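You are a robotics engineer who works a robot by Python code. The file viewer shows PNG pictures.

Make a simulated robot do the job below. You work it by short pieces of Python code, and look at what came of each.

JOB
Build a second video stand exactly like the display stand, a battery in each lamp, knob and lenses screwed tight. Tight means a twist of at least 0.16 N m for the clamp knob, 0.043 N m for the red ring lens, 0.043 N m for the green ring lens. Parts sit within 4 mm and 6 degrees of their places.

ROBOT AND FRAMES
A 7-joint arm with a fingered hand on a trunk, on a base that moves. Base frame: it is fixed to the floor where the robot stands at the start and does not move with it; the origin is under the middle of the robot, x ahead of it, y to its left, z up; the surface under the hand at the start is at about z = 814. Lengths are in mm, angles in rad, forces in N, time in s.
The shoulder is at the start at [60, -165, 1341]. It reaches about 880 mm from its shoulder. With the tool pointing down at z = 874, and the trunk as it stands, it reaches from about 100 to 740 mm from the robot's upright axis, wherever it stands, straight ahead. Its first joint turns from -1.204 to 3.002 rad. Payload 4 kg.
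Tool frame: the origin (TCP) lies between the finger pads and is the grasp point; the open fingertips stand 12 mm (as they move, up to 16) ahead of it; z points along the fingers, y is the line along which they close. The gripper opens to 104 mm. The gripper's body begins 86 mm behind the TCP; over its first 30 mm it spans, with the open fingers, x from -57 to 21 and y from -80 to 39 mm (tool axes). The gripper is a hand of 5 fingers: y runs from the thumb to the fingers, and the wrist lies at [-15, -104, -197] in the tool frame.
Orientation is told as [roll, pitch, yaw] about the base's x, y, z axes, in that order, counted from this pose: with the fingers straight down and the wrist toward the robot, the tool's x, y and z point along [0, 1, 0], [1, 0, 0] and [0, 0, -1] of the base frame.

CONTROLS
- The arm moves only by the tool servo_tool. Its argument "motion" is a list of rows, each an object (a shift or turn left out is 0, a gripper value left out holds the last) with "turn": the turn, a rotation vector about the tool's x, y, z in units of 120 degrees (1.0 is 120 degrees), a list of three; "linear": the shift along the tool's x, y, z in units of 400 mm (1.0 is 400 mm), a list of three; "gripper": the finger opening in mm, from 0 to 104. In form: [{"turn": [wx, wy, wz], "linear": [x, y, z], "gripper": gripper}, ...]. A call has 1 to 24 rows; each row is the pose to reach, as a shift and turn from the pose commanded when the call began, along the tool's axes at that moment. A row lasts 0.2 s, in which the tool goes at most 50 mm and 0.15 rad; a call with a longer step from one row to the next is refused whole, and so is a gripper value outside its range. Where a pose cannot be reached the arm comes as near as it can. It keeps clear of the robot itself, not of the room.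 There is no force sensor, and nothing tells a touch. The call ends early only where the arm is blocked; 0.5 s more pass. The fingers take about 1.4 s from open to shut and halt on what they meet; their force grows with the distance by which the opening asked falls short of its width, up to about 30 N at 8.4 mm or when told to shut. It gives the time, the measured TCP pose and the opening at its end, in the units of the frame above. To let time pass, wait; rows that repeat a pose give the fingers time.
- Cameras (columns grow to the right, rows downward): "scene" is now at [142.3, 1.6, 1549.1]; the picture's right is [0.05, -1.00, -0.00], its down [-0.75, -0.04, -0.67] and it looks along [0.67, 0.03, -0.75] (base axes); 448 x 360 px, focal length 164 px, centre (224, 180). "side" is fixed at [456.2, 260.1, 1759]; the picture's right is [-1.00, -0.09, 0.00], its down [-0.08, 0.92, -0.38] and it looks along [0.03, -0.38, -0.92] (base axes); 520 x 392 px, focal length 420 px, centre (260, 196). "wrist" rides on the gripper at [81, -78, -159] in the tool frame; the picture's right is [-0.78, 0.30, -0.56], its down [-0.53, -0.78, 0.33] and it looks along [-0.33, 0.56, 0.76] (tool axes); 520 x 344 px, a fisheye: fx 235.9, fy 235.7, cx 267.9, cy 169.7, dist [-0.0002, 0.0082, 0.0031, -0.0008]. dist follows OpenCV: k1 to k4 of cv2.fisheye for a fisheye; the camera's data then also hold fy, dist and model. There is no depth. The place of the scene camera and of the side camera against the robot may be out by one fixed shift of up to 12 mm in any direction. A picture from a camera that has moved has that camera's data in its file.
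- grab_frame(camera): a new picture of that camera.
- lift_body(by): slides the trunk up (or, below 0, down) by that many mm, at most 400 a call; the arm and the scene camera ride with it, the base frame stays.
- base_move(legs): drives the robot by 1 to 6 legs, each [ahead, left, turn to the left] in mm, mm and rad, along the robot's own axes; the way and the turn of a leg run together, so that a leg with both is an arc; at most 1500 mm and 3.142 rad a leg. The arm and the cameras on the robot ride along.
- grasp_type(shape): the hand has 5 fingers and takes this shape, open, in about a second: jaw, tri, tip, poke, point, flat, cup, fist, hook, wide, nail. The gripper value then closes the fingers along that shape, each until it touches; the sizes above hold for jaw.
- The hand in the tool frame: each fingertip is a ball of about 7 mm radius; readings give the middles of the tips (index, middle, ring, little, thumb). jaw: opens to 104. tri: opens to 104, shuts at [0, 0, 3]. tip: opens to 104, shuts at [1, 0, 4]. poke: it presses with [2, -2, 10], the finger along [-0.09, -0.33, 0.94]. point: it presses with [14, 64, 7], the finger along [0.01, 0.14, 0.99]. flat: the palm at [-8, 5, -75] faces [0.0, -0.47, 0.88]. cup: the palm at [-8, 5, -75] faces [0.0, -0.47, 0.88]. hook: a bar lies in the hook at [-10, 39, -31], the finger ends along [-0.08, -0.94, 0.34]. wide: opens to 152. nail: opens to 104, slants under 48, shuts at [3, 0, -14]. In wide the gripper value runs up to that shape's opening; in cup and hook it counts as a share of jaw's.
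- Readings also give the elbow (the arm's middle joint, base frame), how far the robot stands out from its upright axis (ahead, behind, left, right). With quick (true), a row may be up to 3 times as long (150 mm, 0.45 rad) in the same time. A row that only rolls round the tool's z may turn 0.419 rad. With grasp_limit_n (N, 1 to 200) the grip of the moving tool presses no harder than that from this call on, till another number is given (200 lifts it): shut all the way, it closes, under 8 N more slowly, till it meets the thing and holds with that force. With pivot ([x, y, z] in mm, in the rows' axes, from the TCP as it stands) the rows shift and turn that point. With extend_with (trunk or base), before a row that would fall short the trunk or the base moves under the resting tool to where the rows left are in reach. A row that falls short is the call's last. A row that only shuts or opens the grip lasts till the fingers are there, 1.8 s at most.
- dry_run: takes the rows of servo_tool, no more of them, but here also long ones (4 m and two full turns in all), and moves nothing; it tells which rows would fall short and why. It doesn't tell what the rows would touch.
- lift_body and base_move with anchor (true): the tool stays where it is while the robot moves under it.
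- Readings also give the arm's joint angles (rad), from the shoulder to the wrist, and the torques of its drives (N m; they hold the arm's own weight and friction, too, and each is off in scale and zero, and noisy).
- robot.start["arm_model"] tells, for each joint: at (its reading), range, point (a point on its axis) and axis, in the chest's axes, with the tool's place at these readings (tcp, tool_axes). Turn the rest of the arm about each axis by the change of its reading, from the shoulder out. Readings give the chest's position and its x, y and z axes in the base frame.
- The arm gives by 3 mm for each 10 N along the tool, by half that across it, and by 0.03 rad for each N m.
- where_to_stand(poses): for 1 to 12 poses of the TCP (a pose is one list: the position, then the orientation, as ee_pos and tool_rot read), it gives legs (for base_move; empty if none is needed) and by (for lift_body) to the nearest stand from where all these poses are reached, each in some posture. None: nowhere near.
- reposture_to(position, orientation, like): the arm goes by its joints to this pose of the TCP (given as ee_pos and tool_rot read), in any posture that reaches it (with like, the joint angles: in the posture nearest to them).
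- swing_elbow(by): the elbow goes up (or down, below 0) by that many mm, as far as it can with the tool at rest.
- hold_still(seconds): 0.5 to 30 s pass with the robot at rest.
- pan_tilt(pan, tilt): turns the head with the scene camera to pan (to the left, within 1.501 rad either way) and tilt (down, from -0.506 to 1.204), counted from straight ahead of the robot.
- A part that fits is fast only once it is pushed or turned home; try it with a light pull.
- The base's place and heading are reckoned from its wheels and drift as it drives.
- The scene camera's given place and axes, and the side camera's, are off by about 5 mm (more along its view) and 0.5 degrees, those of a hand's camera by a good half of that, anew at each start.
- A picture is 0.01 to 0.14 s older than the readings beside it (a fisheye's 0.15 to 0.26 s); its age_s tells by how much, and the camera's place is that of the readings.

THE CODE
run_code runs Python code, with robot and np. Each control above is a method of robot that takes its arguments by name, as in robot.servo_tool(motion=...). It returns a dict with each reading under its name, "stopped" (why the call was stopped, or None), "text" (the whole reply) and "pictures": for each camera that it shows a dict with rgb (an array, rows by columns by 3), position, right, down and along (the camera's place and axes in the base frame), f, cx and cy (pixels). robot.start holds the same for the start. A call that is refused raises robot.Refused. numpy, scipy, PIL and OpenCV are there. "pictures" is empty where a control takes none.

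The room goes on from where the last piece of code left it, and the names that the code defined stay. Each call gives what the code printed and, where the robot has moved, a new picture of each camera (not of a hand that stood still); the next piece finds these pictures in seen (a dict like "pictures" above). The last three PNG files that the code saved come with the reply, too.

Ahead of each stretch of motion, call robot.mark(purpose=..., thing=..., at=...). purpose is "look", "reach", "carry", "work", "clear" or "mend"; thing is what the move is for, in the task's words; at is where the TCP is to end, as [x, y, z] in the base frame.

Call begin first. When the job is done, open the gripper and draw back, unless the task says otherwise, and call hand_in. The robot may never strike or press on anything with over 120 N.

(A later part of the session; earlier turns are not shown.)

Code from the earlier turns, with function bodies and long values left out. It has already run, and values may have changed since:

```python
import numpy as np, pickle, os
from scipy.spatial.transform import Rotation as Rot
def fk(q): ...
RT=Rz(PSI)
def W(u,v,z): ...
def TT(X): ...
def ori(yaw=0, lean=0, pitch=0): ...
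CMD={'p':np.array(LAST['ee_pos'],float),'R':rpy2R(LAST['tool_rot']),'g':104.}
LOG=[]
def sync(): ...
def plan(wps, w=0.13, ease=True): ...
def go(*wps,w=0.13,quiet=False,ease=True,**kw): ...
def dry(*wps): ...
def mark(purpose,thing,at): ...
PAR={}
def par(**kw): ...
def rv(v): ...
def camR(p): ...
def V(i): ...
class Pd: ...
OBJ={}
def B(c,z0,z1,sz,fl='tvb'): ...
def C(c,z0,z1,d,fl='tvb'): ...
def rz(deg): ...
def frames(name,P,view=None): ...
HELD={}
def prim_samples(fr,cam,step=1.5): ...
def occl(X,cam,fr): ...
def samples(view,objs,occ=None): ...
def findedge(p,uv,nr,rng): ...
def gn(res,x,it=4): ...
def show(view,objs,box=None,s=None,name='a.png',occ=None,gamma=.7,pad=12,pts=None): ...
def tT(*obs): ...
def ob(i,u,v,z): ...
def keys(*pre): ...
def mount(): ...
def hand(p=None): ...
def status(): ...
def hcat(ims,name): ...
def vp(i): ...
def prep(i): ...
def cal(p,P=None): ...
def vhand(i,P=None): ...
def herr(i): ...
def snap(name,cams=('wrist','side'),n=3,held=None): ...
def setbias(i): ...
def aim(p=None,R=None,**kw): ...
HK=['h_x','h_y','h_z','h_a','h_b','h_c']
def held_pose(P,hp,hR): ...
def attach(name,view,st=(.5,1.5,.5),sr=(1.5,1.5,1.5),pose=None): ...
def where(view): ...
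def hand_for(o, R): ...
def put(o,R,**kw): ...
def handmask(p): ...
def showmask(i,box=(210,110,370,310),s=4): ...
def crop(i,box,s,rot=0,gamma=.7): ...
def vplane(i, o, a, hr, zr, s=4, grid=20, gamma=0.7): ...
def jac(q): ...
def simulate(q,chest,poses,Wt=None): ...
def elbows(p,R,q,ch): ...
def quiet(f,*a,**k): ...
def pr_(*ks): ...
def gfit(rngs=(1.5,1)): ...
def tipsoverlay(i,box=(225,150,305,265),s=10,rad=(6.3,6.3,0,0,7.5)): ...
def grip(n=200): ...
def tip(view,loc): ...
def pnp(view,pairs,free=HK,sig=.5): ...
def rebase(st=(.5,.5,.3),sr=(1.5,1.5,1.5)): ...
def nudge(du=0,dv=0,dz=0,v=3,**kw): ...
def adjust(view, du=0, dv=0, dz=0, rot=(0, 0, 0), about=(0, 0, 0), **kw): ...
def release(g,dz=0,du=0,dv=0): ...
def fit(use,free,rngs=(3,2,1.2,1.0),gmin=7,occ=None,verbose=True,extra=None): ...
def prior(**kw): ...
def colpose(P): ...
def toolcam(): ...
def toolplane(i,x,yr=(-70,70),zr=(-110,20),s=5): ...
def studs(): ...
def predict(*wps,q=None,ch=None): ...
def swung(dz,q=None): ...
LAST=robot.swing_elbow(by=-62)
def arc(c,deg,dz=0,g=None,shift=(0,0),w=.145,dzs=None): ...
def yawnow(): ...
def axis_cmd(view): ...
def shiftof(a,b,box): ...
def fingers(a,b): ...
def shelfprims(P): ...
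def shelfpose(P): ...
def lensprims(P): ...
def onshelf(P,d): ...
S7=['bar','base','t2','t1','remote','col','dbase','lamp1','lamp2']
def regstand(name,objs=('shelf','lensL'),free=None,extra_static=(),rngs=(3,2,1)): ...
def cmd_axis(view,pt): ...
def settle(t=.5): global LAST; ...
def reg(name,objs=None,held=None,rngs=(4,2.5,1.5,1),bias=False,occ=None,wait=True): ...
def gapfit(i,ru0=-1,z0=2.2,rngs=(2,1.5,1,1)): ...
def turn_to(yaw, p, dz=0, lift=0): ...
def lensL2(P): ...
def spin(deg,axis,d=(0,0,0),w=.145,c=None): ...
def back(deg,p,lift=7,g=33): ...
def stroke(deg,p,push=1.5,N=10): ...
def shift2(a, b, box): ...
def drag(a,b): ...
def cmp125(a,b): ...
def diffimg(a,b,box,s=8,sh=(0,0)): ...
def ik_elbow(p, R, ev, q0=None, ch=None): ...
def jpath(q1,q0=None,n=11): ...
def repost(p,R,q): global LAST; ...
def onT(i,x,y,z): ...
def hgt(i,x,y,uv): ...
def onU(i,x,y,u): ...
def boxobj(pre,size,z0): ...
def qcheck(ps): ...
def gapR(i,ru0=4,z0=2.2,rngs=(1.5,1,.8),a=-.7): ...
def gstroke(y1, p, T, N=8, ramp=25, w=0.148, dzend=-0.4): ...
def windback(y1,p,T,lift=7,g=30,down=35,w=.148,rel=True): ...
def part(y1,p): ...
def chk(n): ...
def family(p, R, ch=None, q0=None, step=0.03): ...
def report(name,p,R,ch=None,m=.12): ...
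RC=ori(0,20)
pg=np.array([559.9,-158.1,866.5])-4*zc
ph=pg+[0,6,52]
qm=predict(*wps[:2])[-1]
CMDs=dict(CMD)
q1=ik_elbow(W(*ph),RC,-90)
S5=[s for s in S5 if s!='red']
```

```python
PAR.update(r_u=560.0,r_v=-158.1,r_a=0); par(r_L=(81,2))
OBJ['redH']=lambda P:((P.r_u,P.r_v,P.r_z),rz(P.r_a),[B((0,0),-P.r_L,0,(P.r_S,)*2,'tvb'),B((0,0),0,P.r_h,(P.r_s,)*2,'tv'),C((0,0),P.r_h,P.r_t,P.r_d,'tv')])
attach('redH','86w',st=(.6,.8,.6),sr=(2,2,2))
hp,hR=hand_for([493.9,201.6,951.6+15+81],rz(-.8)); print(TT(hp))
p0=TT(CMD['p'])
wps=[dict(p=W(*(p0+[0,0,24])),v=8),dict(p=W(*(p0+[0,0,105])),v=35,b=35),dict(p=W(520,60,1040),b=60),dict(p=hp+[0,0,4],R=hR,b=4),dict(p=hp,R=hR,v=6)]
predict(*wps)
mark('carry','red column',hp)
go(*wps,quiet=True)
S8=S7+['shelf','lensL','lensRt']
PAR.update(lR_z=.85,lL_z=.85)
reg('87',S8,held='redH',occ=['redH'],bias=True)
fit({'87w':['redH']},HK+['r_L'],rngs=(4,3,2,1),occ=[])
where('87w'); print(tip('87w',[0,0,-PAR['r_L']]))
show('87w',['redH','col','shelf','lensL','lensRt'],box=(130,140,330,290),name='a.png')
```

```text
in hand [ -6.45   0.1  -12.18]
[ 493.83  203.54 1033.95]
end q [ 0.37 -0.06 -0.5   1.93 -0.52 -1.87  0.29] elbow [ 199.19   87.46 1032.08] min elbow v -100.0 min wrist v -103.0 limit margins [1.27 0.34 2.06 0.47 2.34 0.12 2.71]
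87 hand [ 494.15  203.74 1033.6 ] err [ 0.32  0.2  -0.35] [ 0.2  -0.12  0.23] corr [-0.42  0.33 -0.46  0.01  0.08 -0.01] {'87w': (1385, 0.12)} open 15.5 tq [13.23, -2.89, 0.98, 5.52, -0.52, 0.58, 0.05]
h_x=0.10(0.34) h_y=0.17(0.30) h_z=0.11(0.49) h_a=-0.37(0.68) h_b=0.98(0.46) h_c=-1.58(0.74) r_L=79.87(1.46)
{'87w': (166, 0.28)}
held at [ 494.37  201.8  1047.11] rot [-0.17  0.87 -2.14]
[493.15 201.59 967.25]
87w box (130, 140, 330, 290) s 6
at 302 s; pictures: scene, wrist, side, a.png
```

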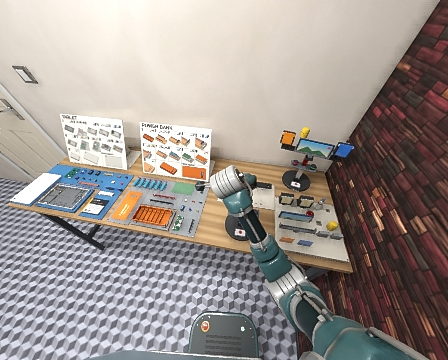

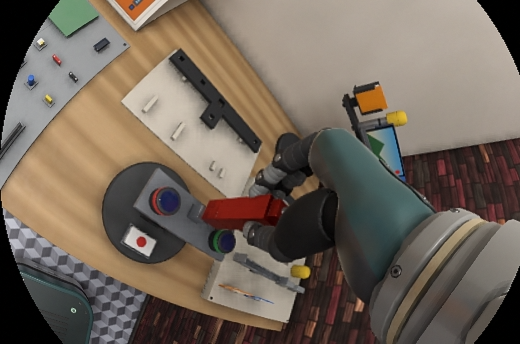

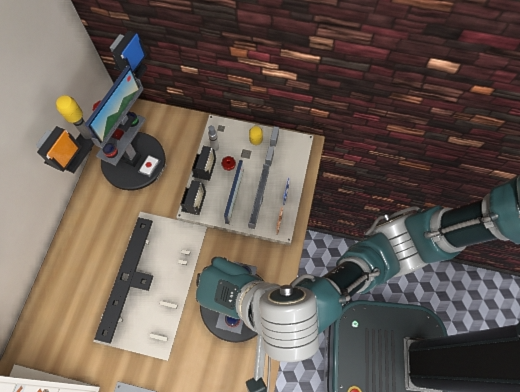

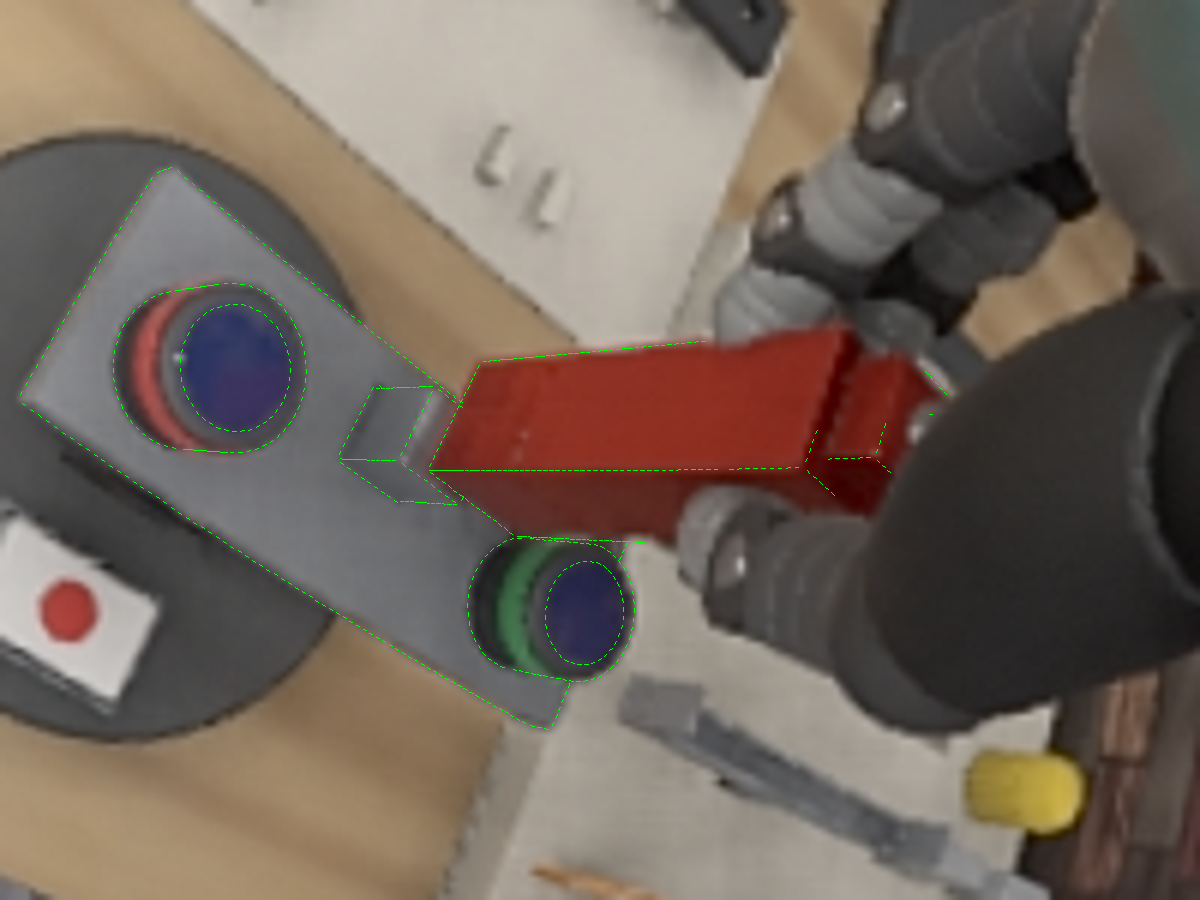

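```python
PAR['r_L']=80; prior(r_L=(80,.4))
fit({'87w':['redH']},HK+['r_L'],rngs=(1.5,1))
fit({'87w':['col']},['c_u','c_v'],rngs=(1.5,1),occ=['redH','shelf'])
def align(view,loc,tgt,Rt,**kw):
    # command that brings the held part's point loc to tgt with orientation Rt
    o,R=held_pose(PAR,*vhand(view)); d=np.array(tgt,float)-tip(view,loc); r=np.degrees(Rot.from_matrix(Rt@R.T).as_rotvec()); print('shift',d,'rot',r)
    return adjust(view,*d,rot=r,about=loc,**kw)
PAR.update(c_u=493.85,c_v=201.6)
go(align('87w',[0,0,-80],[493.85,201.6,954.3],rz(-.85),v=6),quiet=True)
reg('88',S8,held='redH',occ=['redH'])
fit({'88w':['redH']},HK,rngs=(1.5,1))
where('88w'); print(tip('88w',[0,0,-80]))
show('88w',['redH','col','shelf','lensL','lensRt'],box=(170,170,300,260),name='a.png')
```

```text
h_x=0.39(0.33) h_y=0.25(0.30) h_z=0.22(0.49) h_a=-0.73(0.37) h_b=0.94(0.27) h_c=-1.18(0.79) r_L=79.97(0.39)
{'87w': (167, 0.24)}
c_u=494.65(0.26) c_v=201.62(0.29)
{'87w': (39, 0.36)}
shift [  0.57   0.28 -12.61] rot [ 0.52 -0.84  0.9 ]
88 hand [ 493.3   202.97 1020.98] err [-0.09 -0.25 -0.38] [-0.1   0.02  0.18] corr [ 0.1   0.7  -0.3   0.08 -0.   -0.04] {'88w': (1378, 0.11)} open 15.5 tq [13.22, -2.79, 0.93, 5.43, -0.56, 0.56, 0.06]
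h_x=0.48(0.32) h_y=0.34(0.29) h_z=0.29(0.48) h_a=-0.65(0.31) h_b=0.84(0.22) h_c=-0.82(0.74)
{'88w': (169, 0.2)}
held at [ 493.56  201.28 1034.18] rot [-0.22  0.03 -0.54]
[493.52 200.97 954.18]
88w box (170, 170, 300, 260) s 10
at 303 s; pictures: scene, wrist, side, a.png
```

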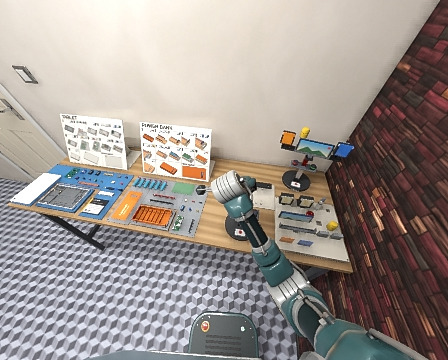

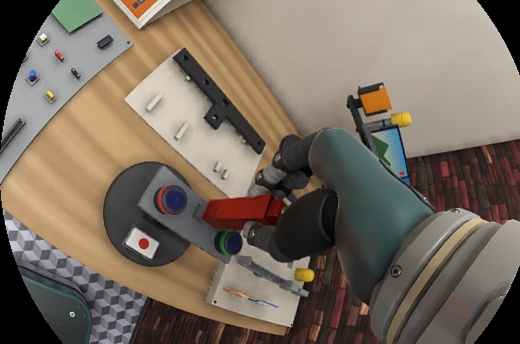

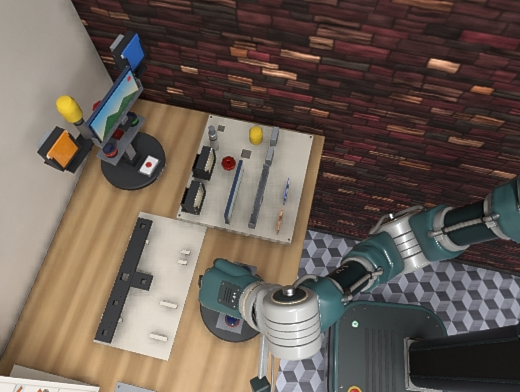

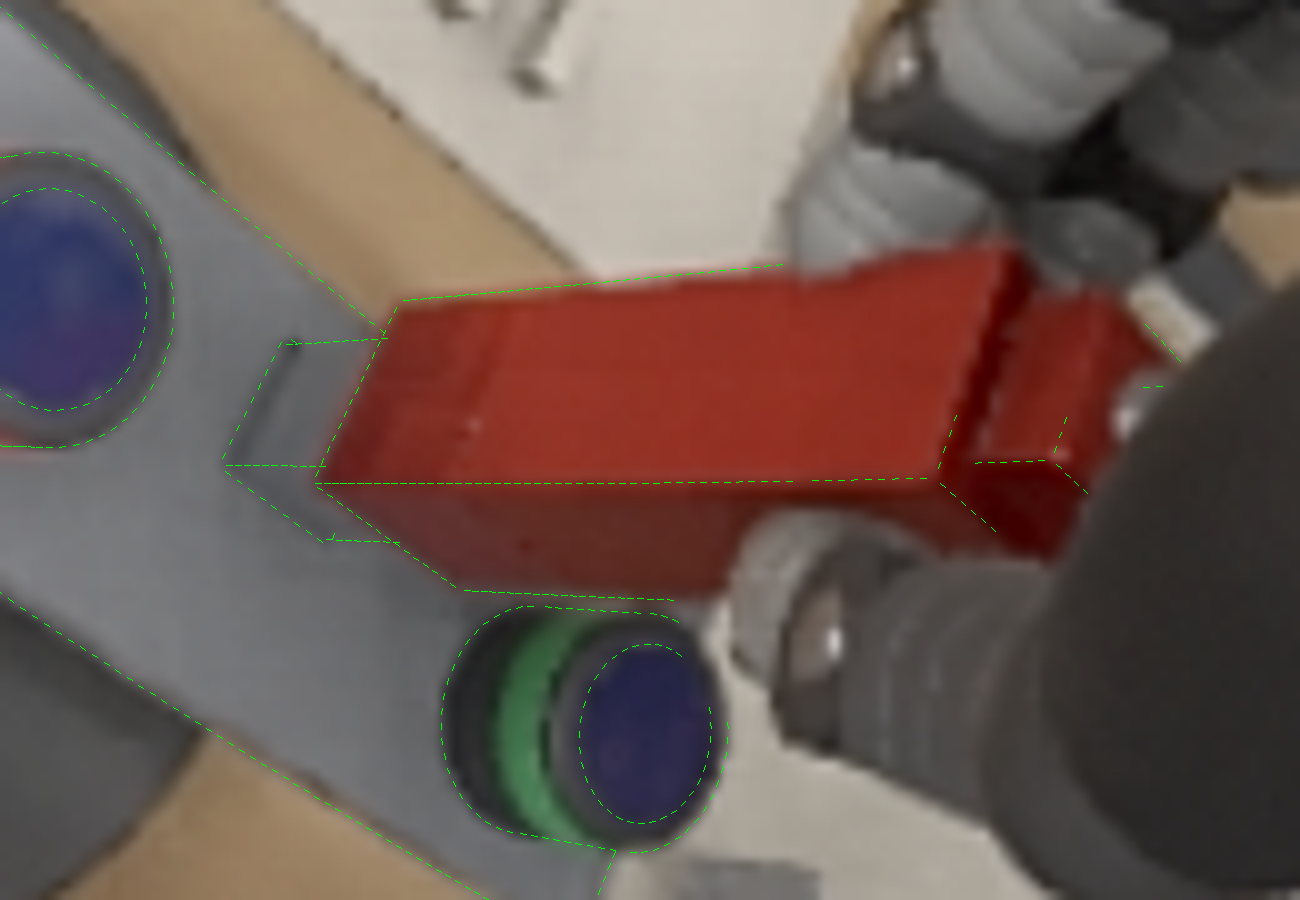

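```python
go(dict(p=CMD['p']+W(.4,.65,-.8),v=2),dict(p=CMD['p']+W(.4,.65,-8),v=2.5),quiet=True)
reg('89',S8,held='redH',occ=['redH'])
fit({'89w':['redH']},HK,rngs=(2,1.5,1))
where('89w'); print(tip('89w',[0,0,-80]))
show('89w',['redH','col','shelf','lensL','lensRt'],box=(170,170,300,260),name='a.png')
```

```text
89 hand [ 494.08  203.7  1013.04] err [ 0.28 -0.16 -0.33] [-0.12  0.05  0.19] corr [-0.68  0.43  0.13  0.03  0.01  0.06] {'89w': (1376, 0.11)} open 15.5 tq [13.08, -2.49, 1.04, 5.68, -0.55, 0.63, 0.07]
h_x=0.26(0.33) h_y=0.42(0.30) h_z=0.09(0.49) h_a=-0.66(0.33) h_b=1.23(0.22) h_c=-0.78(0.81)
{'89w': (173, 0.21)}
held at [ 494.42  201.88 1026.5 ] rot [-0.24  0.44 -0.5 ]
[493.8  201.54 946.51]
89w box (170, 170, 300, 260) s 10
at 305 s; pictures: scene, wrist, side, a.png
```

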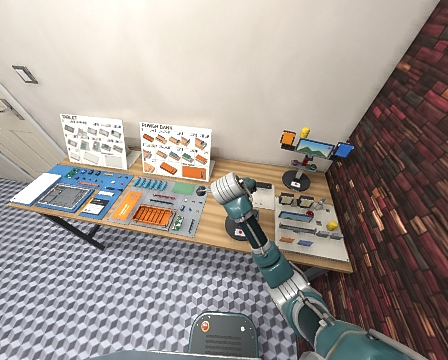

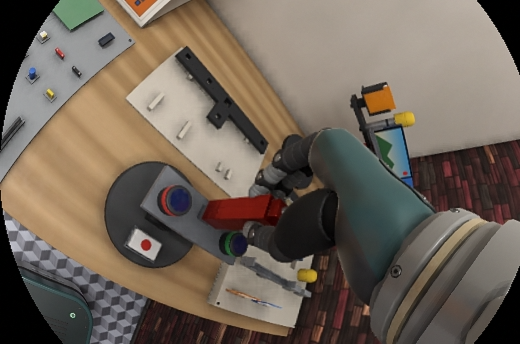

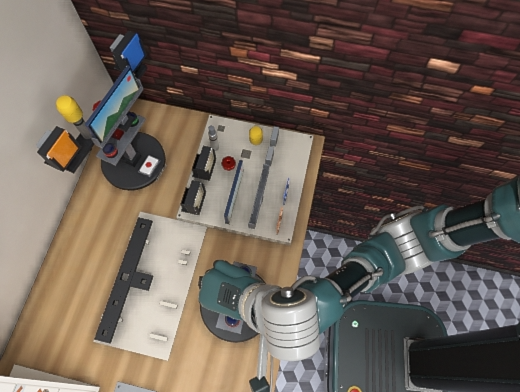

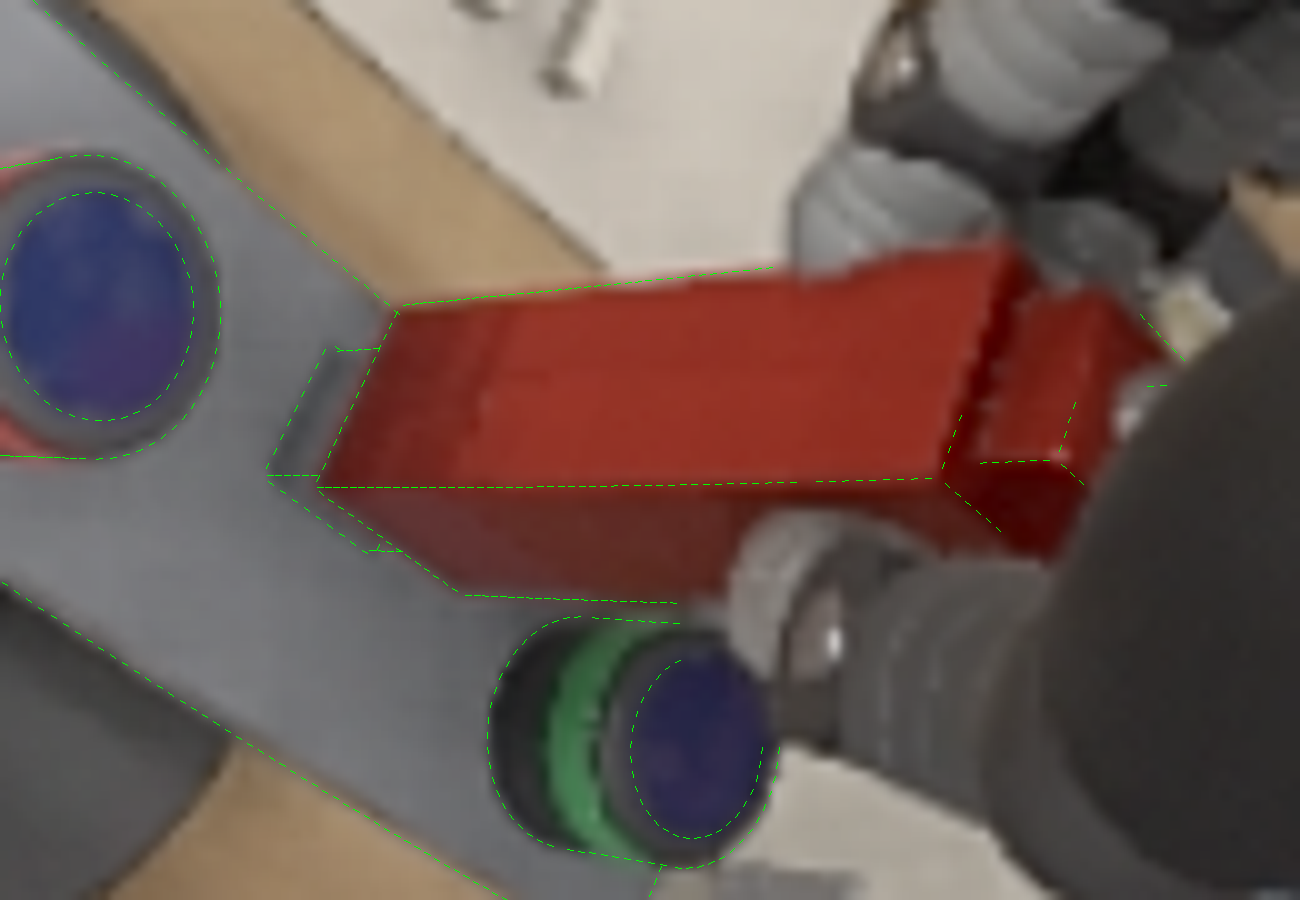

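```python
mark('work','red column',CMD['p']+W(0,0,-17))
go(dict(p=CMD['p']+W(-.2,-.1,-10),v=4),dict(p=CMD['p']+W(-.3,-.1,-17),v=2),quiet=True)
reg('90',S8,held='redH',occ=['redH'])
prior(h_x=(0,2),h_z=(0,3))
fit({'90w':['redH']},HK,rngs=(3,2,1.5,1))
where('90w'); print(tip('90w',[0,0,-80]),LAST['fingertips'])
show('90w',['redH','col','shelf','lensL','lensRt'],box=(170,170,300,260),name='a.png')
```

```text
90 hand [493.75 203.43 999.76] err [ 0.26 -0.34  3.4 ] [-0.03 -0.27  0.11] corr [-0.23  0.71 -0.89  0.05 -0.    0.04] {'90w': (1366, 0.13)} open 15.6 tq [9.72, -2.96, 0.18, 3.03, 0.45, 0.42, 0.14]
h_x=0.12(0.57) h_y=0.68(0.52) h_z=0.23(0.97) h_a=-0.86(0.41) h_b=1.48(0.27) h_c=0.45(0.78)
{'90w': (168, 0.17)}
held at [ 494.27  201.41 1013.15] rot [-0.37  0.38  0.66]
[493.74 200.89 933.15] [[8.6, 14.0, 4.0], [-8.2, 15.4, 3.2], [-25.7, -4.0, -65.1], [-37.2, -5.1, -71.3], [0.4, -17.3, 2.9]]
90w box (170, 170, 300, 260) s 10
at 307 s; pictures: scene, wrist, side, a.png
```

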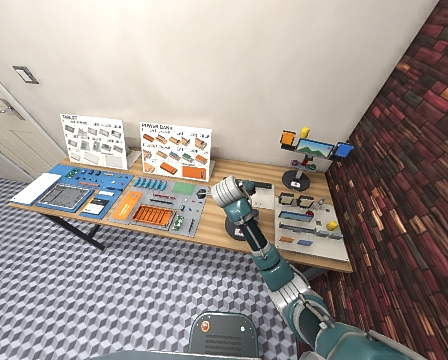

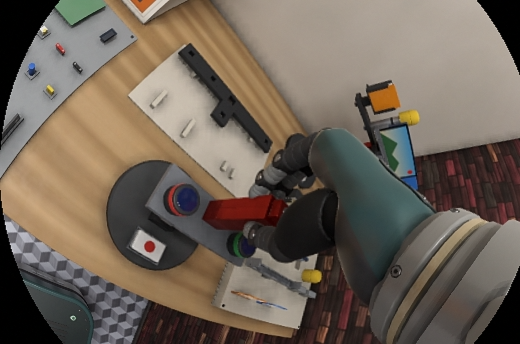

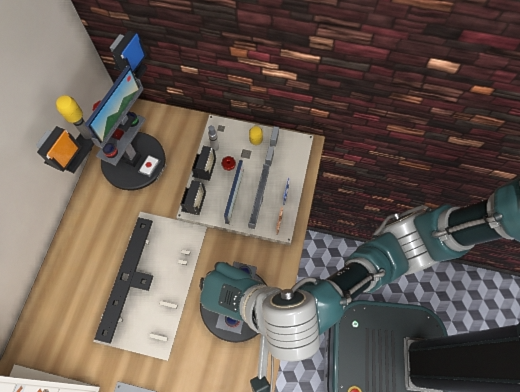

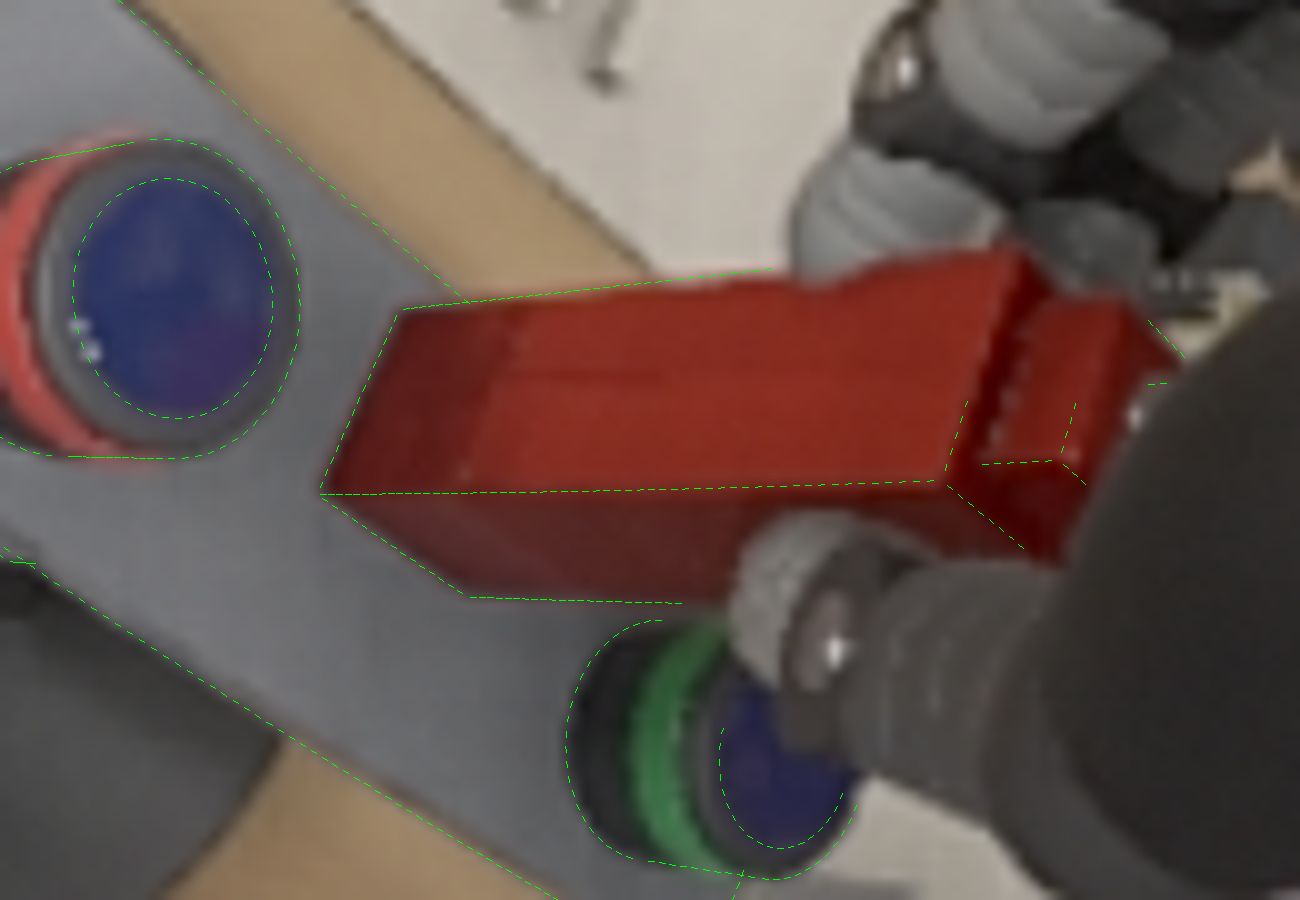

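```python
nudge(0,0,6.0,v=2.5,quiet=True)
reg('91',S8,held='redH',occ=['redH'])
fit({'91w':['redH']},HK,rngs=(3,2,1.5,1))
where('91w'); print(tip('91w',[0,0,-80]),LAST['fingertips'])
hcat([crop(i,(180,175,290,255),7) for i in ['90w','91w']],'a.png')
```

```text
91 hand [ 493.25  203.11 1000.91] err [-0.24 -0.65 -1.45] [-0.13  0.11  0.18] corr [-0.64  0.41  0.17 -0.06 -0.06  0.02] {'91w': (1353, 0.11)} open 16.3 tq [12.84, -3.88, 0.16, 6.41, -0.19, 0.51, 0.16]
h_x=0.85(0.54) h_y=0.50(0.52) h_z=0.27(0.97) h_a=-0.67(0.38) h_b=0.79(0.26) h_c=0.44(0.73)
{'91w': (171, 0.17)}
held at [ 493.69  201.79 1014.02] rot [-0.28  0.07  0.72]
[493.6  201.4  934.02] [[9.2, 15.7, 4.1], [-8.2, 15.4, 3.2], [-25.7, -4.0, -65.1], [-37.2, -5.1, -71.3], [0.6, -16.9, 3.1]]
at 308 s; pictures: scene, wrist, side, a.png
```

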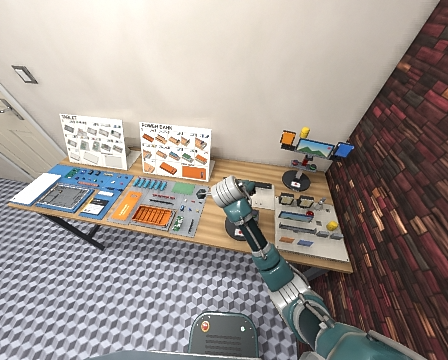

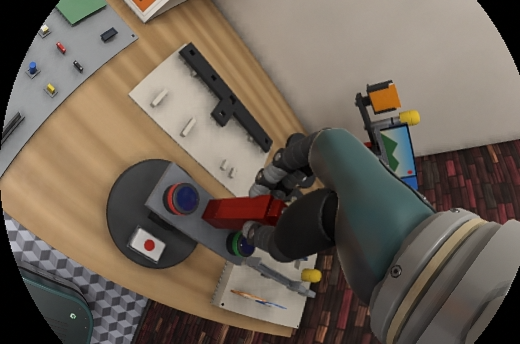

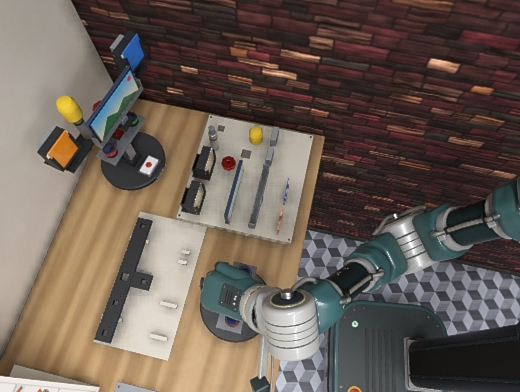

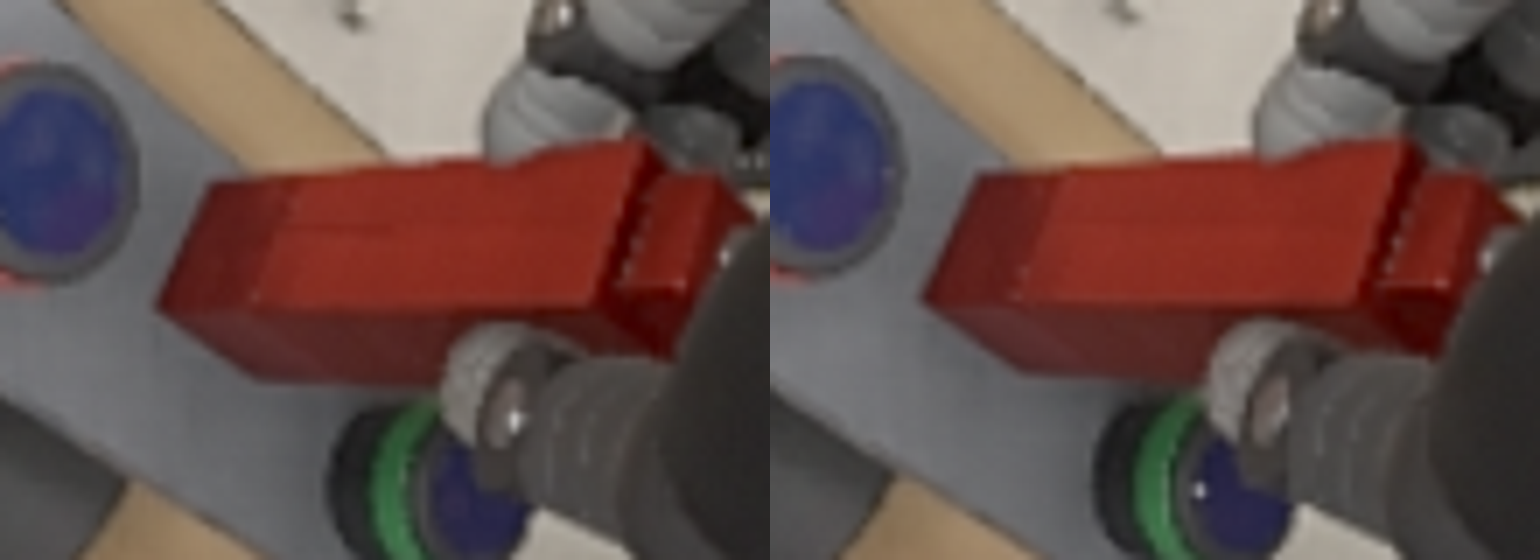

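```python
nudge(0,0,2.5,v=2.5,quiet=True)
reg('92',S8,held='redH',occ=['redH'])
fit({'92w':['redH']},HK,rngs=(3,2,1.5,1))
where('92w'); print(tip('92w',[0,0,-80]),LAST['fingertips'])
for b in ['91w','92w']: print(b,'foot',shift2('90w',b,(198,198,222,232)),'lens',shift2('90w',b,(165,180,201,218)),'green',shift2('90w',b,(224,233,242,258)))
```

```text
92 hand [ 493.21  202.99 1001.31] err [-0.29 -0.78 -3.55] [-0.18  0.27  0.21] corr [-0.33  0.36  0.02  0.02 -0.03  0.04] {'92w': (1361, 0.11)} open 16.3 tq [14.04, -4.04, 0.32, 7.68, -0.61, 0.75, 0.12]
h_x=1.07(0.55) h_y=0.45(0.53) h_z=0.64(1.00) h_a=-0.66(0.39) h_b=0.62(0.26) h_c=0.38(0.72)
{'92w': (175, 0.15)}
held at [ 493.63  201.76 1014.  ] rot [-0.32  0.05  0.69]
[493.57 201.32 934.  ] [[9.2, 15.7, 4.1], [-8.2, 15.0, 3.7], [-25.7, -4.0, -65.1], [-37.2, -5.1, -71.3], [0.6, -16.9, 3.1]]
91w foot (array([-0.55, -0.85]), 0.99) lens (array([-0.54, -1.03]), 0.97) green (array([-0.78, -0.86]), 0.98)
92w foot (array([-0.81, -1.07]), 0.99) lens (array([-0.8 , -1.32]), 0.97) green (array([-1.11, -1.05]), 0.98)
at 309 s; pictures: scene, wrist, side
```

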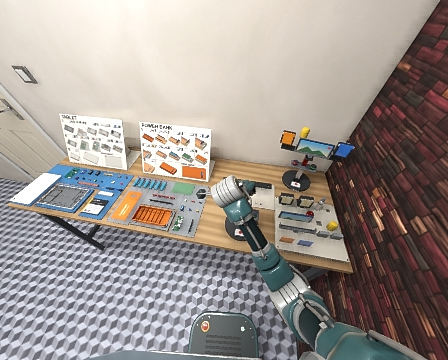

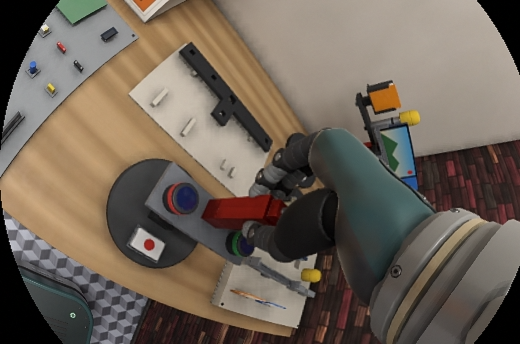

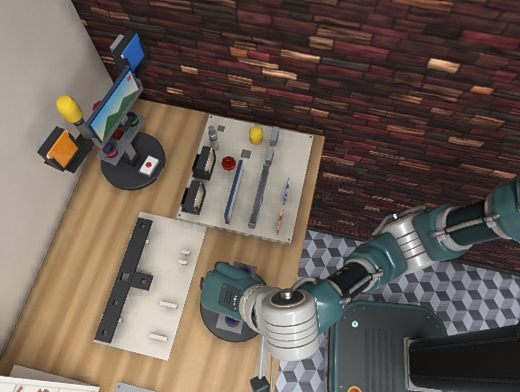

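```python
PAR.update(r_u=493.75,r_v=201.55,r_z=1013.4,r_a=0); HELD.clear()
def boxpts(c,sz,step=8):
    g=[np.linspace(c[k]-sz[k]/2,c[k]+sz[k]/2,max(2,int(sz[k]/step)+1)) for k in range(3)]; return np.array(np.meshgrid(*g)).reshape(3,-1).T
OBS={'stand':np.vstack([boxpts((494,201.6,925),(22,22,200)),boxpts((494,201.6,1030),(6,6,14)),boxpts((486,201.6,941),(48,130,24))])}
def segd(P,a,b):
    t=np.clip((P-a)@(b-a)/max((b-a)@(b-a),1e-9),0,1); return np.linalg.norm(P-a-t[:,None]*(b-a),axis=1).min()
def clear(q,ch,obs=None):
    p,R,J=fk(q)[:3]; P=np.vstack([OBS[k] for k in (obs or OBS)])@RT.T-ch; t=lambda *x:p+R@np.array(x,float)
    return np.array([segd(P,J[1],J[3])-55,segd(P,J[3],J[5])-45,segd(P,J[5],J[5])-62,segd(P,J[5],t(-15,-20,-100))-48,segd(P,t(81,-78,-159),t(-15,-90,-180))-25])
def pathclear(qs,ch,obs=None):
    c=np.array([clear(q,ch,obs) for q in qs]); print('clearance upper,fore,wrist,hand,cam',c.min(0).round(),'at',c.argmin(0),'of',len(qs))
ch=np.array(LAST['chest position'])
for dz in (-110,-140):
    c=ch+[0,0,dz]
    for f in family(W(728,202,822),ori(0),c)[::8]:
        if f[1]>0: print(dz,f[1].round(2),f[2].round(),f[0],clear(f[0],c).round())
```

```text
-110 0.25 [ 403.   33. 1194.] [ 1.5   0.21 -2.31  0.88  1.29 -0.57  1.25] [189.  40.  57.  71. 108.]
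-110 0.61 [ 396.   10. 1159.] [ 1.37  0.28 -1.96  0.88  1.05 -0.71  1.15] [186.  38.  57.  71. 108.]
-110 0.72 [ 384.   -0. 1120.] [ 1.23  0.31 -1.6   0.88  0.83 -0.83  1.03] [175.  34.  57.  71. 108.]
-110 0.69 [ 368.    3. 1082.] [ 1.08  0.29 -1.24  0.88  0.61 -0.93  0.88] [153.  28.  57.  71. 108.]
-110 0.62 [ 351.   21. 1047.] [ 0.95  0.22 -0.89  0.88  0.39 -1.01  0.72] [131.  20.  57.  71. 108.]
-110 0.51 [ 333.   51. 1021.] [ 0.85  0.11 -0.54  0.88  0.15 -1.05  0.54] [114.   8.  57.  71. 108.]
-110 0.35 [ 316.   97. 1008.] [ 0.79 -0.05 -0.16  0.88 -0.12 -1.05  0.33] [106.  -8.  57.  71. 108.]
-110 0.2 [ 306.  140. 1012.] [ 0.8  -0.2   0.18  0.88 -0.36 -1.02  0.15] [111. -24.  57.  71. 108.]
-110 0.06 [ 303.  180. 1030.] [ 0.85 -0.34  0.52  0.88 -0.59 -0.94 -0.02] [122. -39.  57.  71. 108.]
-110 0.01 [ 369.  195. 1214.] [ 1.57 -0.36  2.56  0.88 -2.11 -0.24 -0.29] [160.  18.  57.  71. 108.]
-140 0.3 [ 404.   20. 1183.] [ 1.55  0.25 -2.27  0.95  1.27 -0.63  1.24] [190.  41.  57.  71. 108.]
-140 0.65 [ 397.   -3. 1144.] [ 1.42  0.32 -1.92  0.95  1.05 -0.77  1.14] [188.  39.  57.  71. 108.]
-140 0.75 [ 386.  -12. 1102.] [ 1.26  0.35 -1.56  0.95  0.83 -0.9   1.02] [168.  36.  57.  71. 108.]
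-140 0.72 [ 371.   -6. 1060.] [ 1.1   0.32 -1.21  0.95  0.62 -1.01  0.87] [145.  30.  57.  71. 108.]
-140 0.64 [ 353.   14. 1022.] [ 0.97  0.24 -0.86  0.95  0.39 -1.09  0.71] [123.  22.  57.  71. 108.]
-140 0.52 [335.  48. 995.] [ 0.86  0.12 -0.52  0.95  0.16 -1.13  0.53] [105.  10.  57.  71. 108.]
-140 0.35 [318.  98. 980.] [ 0.8  -0.05 -0.15  0.95 -0.12 -1.14  0.31] [ 97.  -8.  57.  71. 108.]
-140 0.19 [307. 145. 985.] [ 0.81 -0.21  0.18  0.95 -0.36 -1.1   0.13] [103. -26.  57.  71. 108.]
-140 0.04 [ 303.  187. 1005.] [ 0.86 -0.36  0.52  0.95 -0.59 -1.02 -0.04] [112. -41.  57.  71. 108.]
-140 0.0 [ 365.  202. 1209.] [ 1.65 -0.38  2.57  0.95 -2.05 -0.26 -0.36] [158.  16.  57.  71. 108.]
at 309 s; pictures: none, as the robot has not moved
```

```python
def pick(F,key): return min(F,key=key)[0]
cL=ch+[0,0,-120]
qg=pick(family(W(728,202,822),ori(0),cL),lambda f:abs(f[0][2]+1.55)); print(qg,TT(fk(qg)[2][3]+cL))
# same arm pose, trunk still up, hand 45 above the grip
CMDs=dict(CMD); CMD.update(p=W(728,202,822),R=ori(0))
qh=simulate(qg,cL,plan([dict(p=W(728,202,865))]))[-1]; print(qh)
CMD.update(CMDs)
out=[dict(p=W(494,196,1030),R=ori(0,15),v=18,b=10),dict(p=W(520,170,1075),R=ori(0,5))]
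qs=predict(*out); pathclear(qs,ch)
jpath(qh,qs[-1]); pathclear([qs[-1]+(qh-qs[-1])*t for t in np.linspace(0,1,20)],ch)
pathclear([qh],ch); pathclear([qh],cL)
for up_ in (120,190):
    cU=cL+[0,0,up_]; CMD.update(p=W(728,202,865+up_),R=ori(0))
    q2=predict(dict(p=W(690,202,1065),b=30),dict(p=W(472.5,201.6,1062),b=8),dict(p=W(472.5,201.6,1022)),q=qh,ch=cU); pathclear(q2,cU)
CMD.update(CMDs)
```

```text
[ 1.22  0.33 -1.54  0.9   0.8  -0.87  1.01] [ 382.68   -4.79 1109.06]
[ 1.28  0.37 -1.53  1.    0.83 -0.95  1.  ]
end q [ 0.44  0.06 -0.3   2.04 -0.15 -1.88  0.32] elbow [ 228.88   49.94 1042.54] min elbow v 50.0 min wrist v 172.0 limit margins [1.52 0.46 2.03 0.47 2.49 0.12 2.6 ]
clearance upper,fore,wrist,hand,cam [209. 153. 146.  38. 151.] at [3 0 0 0 0] of 4
0.0 tcp [ 520.  170. 1075.] z [ 0.   -0.09 -1.  ] elbow [ 229.   50. 1043.] wrist [ 416.  172. 1273.]
0.1 tcp [ 543.  217. 1076.] z [ 0.05 -0.08 -1.  ] elbow [ 253.   45. 1057.] wrist [ 432.  206. 1270.]
0.2 tcp [ 558.  259. 1070.] z [ 0.07 -0.07 -1.  ] elbow [ 276.   40. 1074.] wrist [ 446.  235. 1262.]
0.3 tcp [ 570.  291. 1059.] z [ 0.07 -0.06 -1.  ] elbow [ 297.   34. 1092.] wrist [ 460.  259. 1251.]
0.4 tcp [ 581.  313. 1043.] z [ 0.06 -0.06 -1.  ] elbow [ 316.   28. 1111.] wrist [ 475.  276. 1237.]
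0.5 tcp [ 594.  323. 1025.] z [ 0.04 -0.06 -1.  ] elbow [ 333.   21. 1132.] wrist [ 493.  285. 1221.]
0.6 tcp [ 610.  320. 1006.] z [ 0.01 -0.06 -1.  ] elbow [ 348.   14. 1154.] wrist [ 514.  284. 1205.]
0.7 tcp [632. 306. 991.] z [-0.01 -0.06 -1.  ] elbow [ 361.    7. 1177.] wrist [ 538.  274. 1191.]
0.8 tcp [659. 281. 980.] z [-0.03 -0.05 -1.  ] elbow [ 372.   -1. 1201.] wrist [ 565.  254. 1181.]
0.9 tcp [692. 246. 978.] z [-0.02 -0.03 -1.  ] elbow [ 380.  -10. 1225.] wrist [ 594.  225. 1178.]
1.0 tcp [728. 202. 985.] z [ 0. -0. -1.] elbow [ 387.  -19. 1249.] wrist [ 624.  187. 1182.]
clearance upper,fore,wrist,hand,cam [184. 105. 105.  93. 134.] at [ 6 14 15  1 15] of 20
clearance upper,fore,wrist,hand,cam [266. 140. 131. 143. 164.] at [0 0 0 0 0] of 1
clearance upper,fore,wrist,hand,cam [192.  52.  62.  76. 110.] at [0 0 0 0 0] of 1
end q [ 1.24  0.72 -1.61  2.12  0.58 -1.49  1.61] elbow [ 344.14 -131.3  1254.38] min elbow v -133.0 min wrist v 187.0 limit margins [1.59 0.81 0.96 0.37 2.02 0.47 1.39]
clearance upper,fore,wrist,hand,cam [280. 152. 140.  46. 162.] at [0 0 0 9 9] of 10
end q [ 1.11  0.7  -1.66  2.02  0.42 -1.39  1.64] elbow [ 333.95 -124.96 1287.37] min elbow v -129.0 min wrist v 187.0 limit margins [1.69 0.83 0.91 0.45 2.06 0.56 1.36]
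clearance upper,fore,wrist,hand,cam [330. 175. 158.  46. 162.] at [0 8 8 8 8] of 9
at 309 s; pictures: none, as the robot has not moved
```

```python
mark('clear','red column',W(520,170,1075))
release(36,dz=-3)
go(dict(p=W(494,200,1030),R=ori(0,15),v=18,b=10),dict(p=W(520,170,1075),R=ori(0,5),g=90),quiet=True)
mark('reach','bar',W(728,202,822))
repost(W(728,202,985),ori(0),qh)
def trunk(by):
    global LAST
    c0=np.array(LAST['chest position']); LAST=robot.lift_body(by=by); CMD['p']=CMD['p']+[0,0,by]
    LOG.append((dict(CMD),{k:v for k,v in LAST.items() if k!='pictures'}))
    print('trunk',np.array(LAST['chest position'])-c0,TT(LAST['ee_pos']),LAST['stopped'],LAST['trunk travel left (down, up)'])
trunk(-120)
S9=['t2','dbase','t1','lamp1','lamp2','base']
reg('93',S9+['bar'],bias=True)
fit({'93w':['bar']},['bar_u','bar_v','bar_a'],rngs=(2,1.5,1))
show('93w',['bar','t2'],name='a.png')
```

```text
elbow [ 386.81  -21.6  1243.7 ] [1.255, 0.379, -1.464, 1.019, 0.791, -0.988, 0.984] [728.24 199.68 984.5 ]
trunk [  -1.     1.3 -117. ] [728.41 202.83 866.3 ] None [-716.0, 194.0]
93 hand [728.94 201.63 864.93] err [ 0.94 -0.37 -0.07] [-0.06  0.07  0.28] corr [-0.03 -0.47  0.18  0.07 -0.04 -0.06] {'93w': (737, 0.1)} open 92.1 tq [21.92, 0.39, 5.43, 1.53, -0.4, 0.44, 0.06]
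bar_u=749.68(0.09) bar_v=202.26(0.08) bar_a=0.16(0.07)
{'93w': (426, 0.11)}
93w box (30, 101, 342, 344) s 4
at 317 s; pictures: scene, wrist, side, a.png
```

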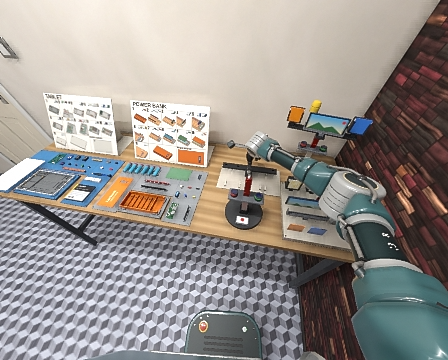

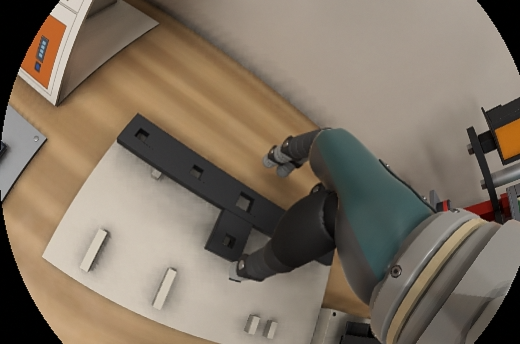

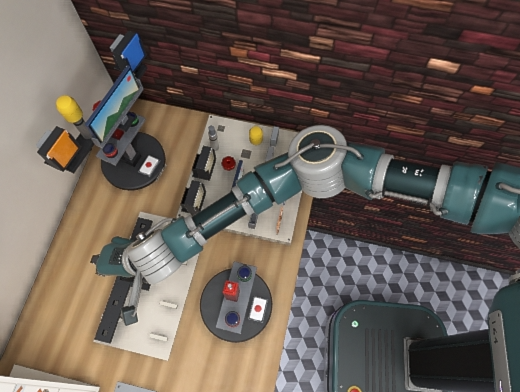

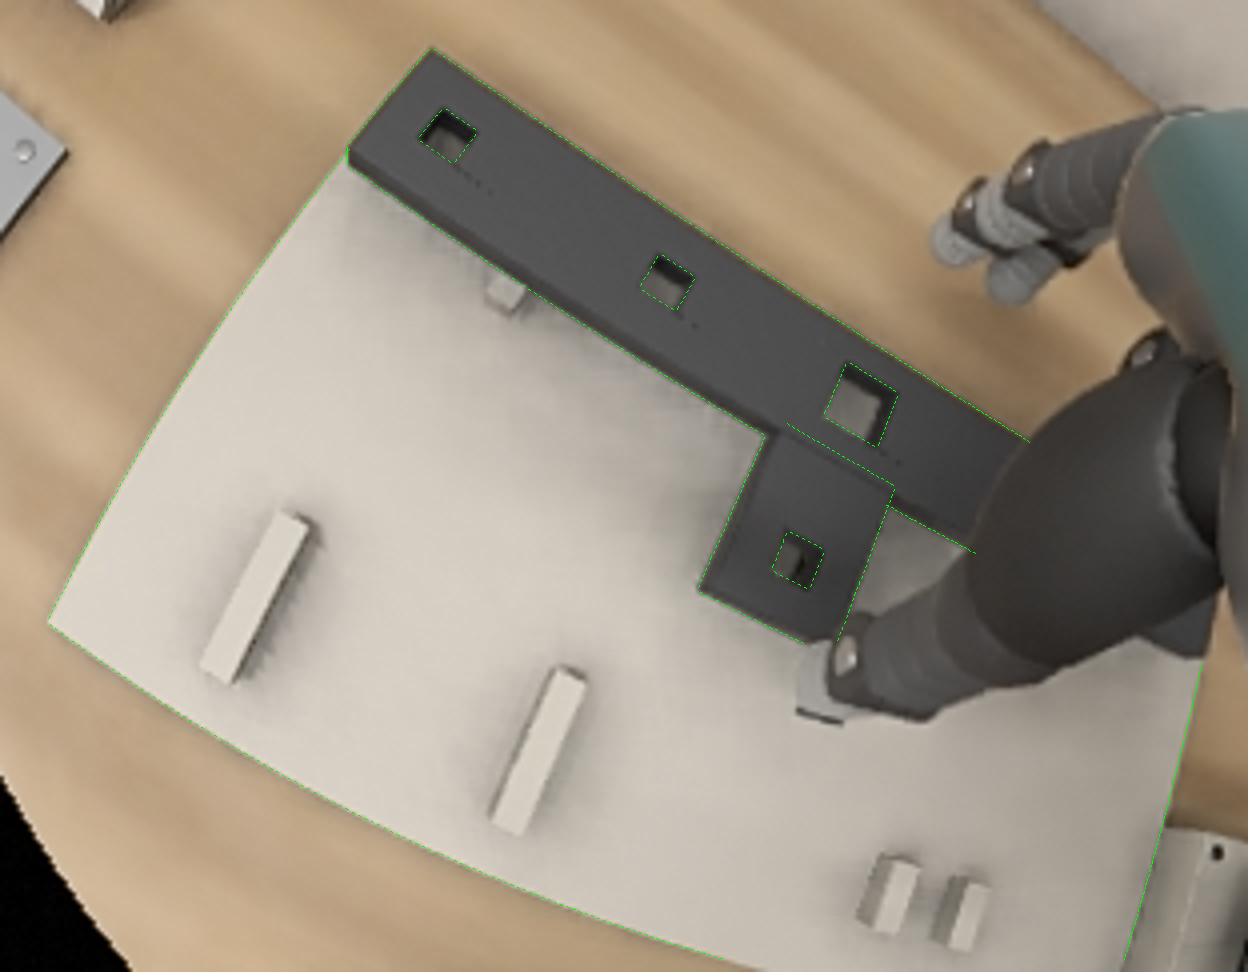

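```python
print(LAST['fingertips'])
go(aim(W(728.2,202.0,833),ori(.15),v=16,b=4),aim(W(728.2,202.0,821.4),ori(.15),v=6),quiet=True)
grip(18)
reg('94',S9,occ=['bar'])
sv=dict(PAR); fit({'94w':['bar']},['bar_u','bar_v','bar_a'],rngs=(2,1.5,1))
show('94w',['bar'],box=(150,110,340,300),name='a.png')
```

```text
[[9.1, 52.6, 3.8], [-9.7, 52.1, 4.0], [-24.2, -7.0, -56.4], [-35.4, -8.4, -62.7], [-0.2, -53.6, 3.0]]
t 319.6 T [726.79 201.4  821.73] err [-0.48 -0.97  0.26] [ 0.03 -0.21 -0.01] ee-err [ 0.36 -0.45  0.53] open 80.3 tq [21.88, 0.11, 4.87, 1.53, -0.3, 0.39, 0.06] 
[[8.9, 43.2, 4.0], [-9.2, 45.4, 4.3], [-24.2, -7.0, -56.4], [-35.4, -8.4, -62.7], [0.1, -48.0, 3.3]]
94 hand [727.44 202.11 821.93] err [ 0.17 -0.26  0.46] [ 0.06 -0.2   0.03] corr [-0.01 -0.53  0.04  0.03  0.    0.03] {'94w': (267, 0.08)} open 76.2 tq [22.18, 0.07, 4.96, 1.36, -0.41, 0.57, 0.03]
bar_u=748.26(0.09) bar_v=202.32(0.07) bar_a=0.43(0.06)
{'94w': (412, 0.12)}
94w box (150, 110, 340, 300) s 6
at 320 s; pictures: scene, wrist, side, a.png
```

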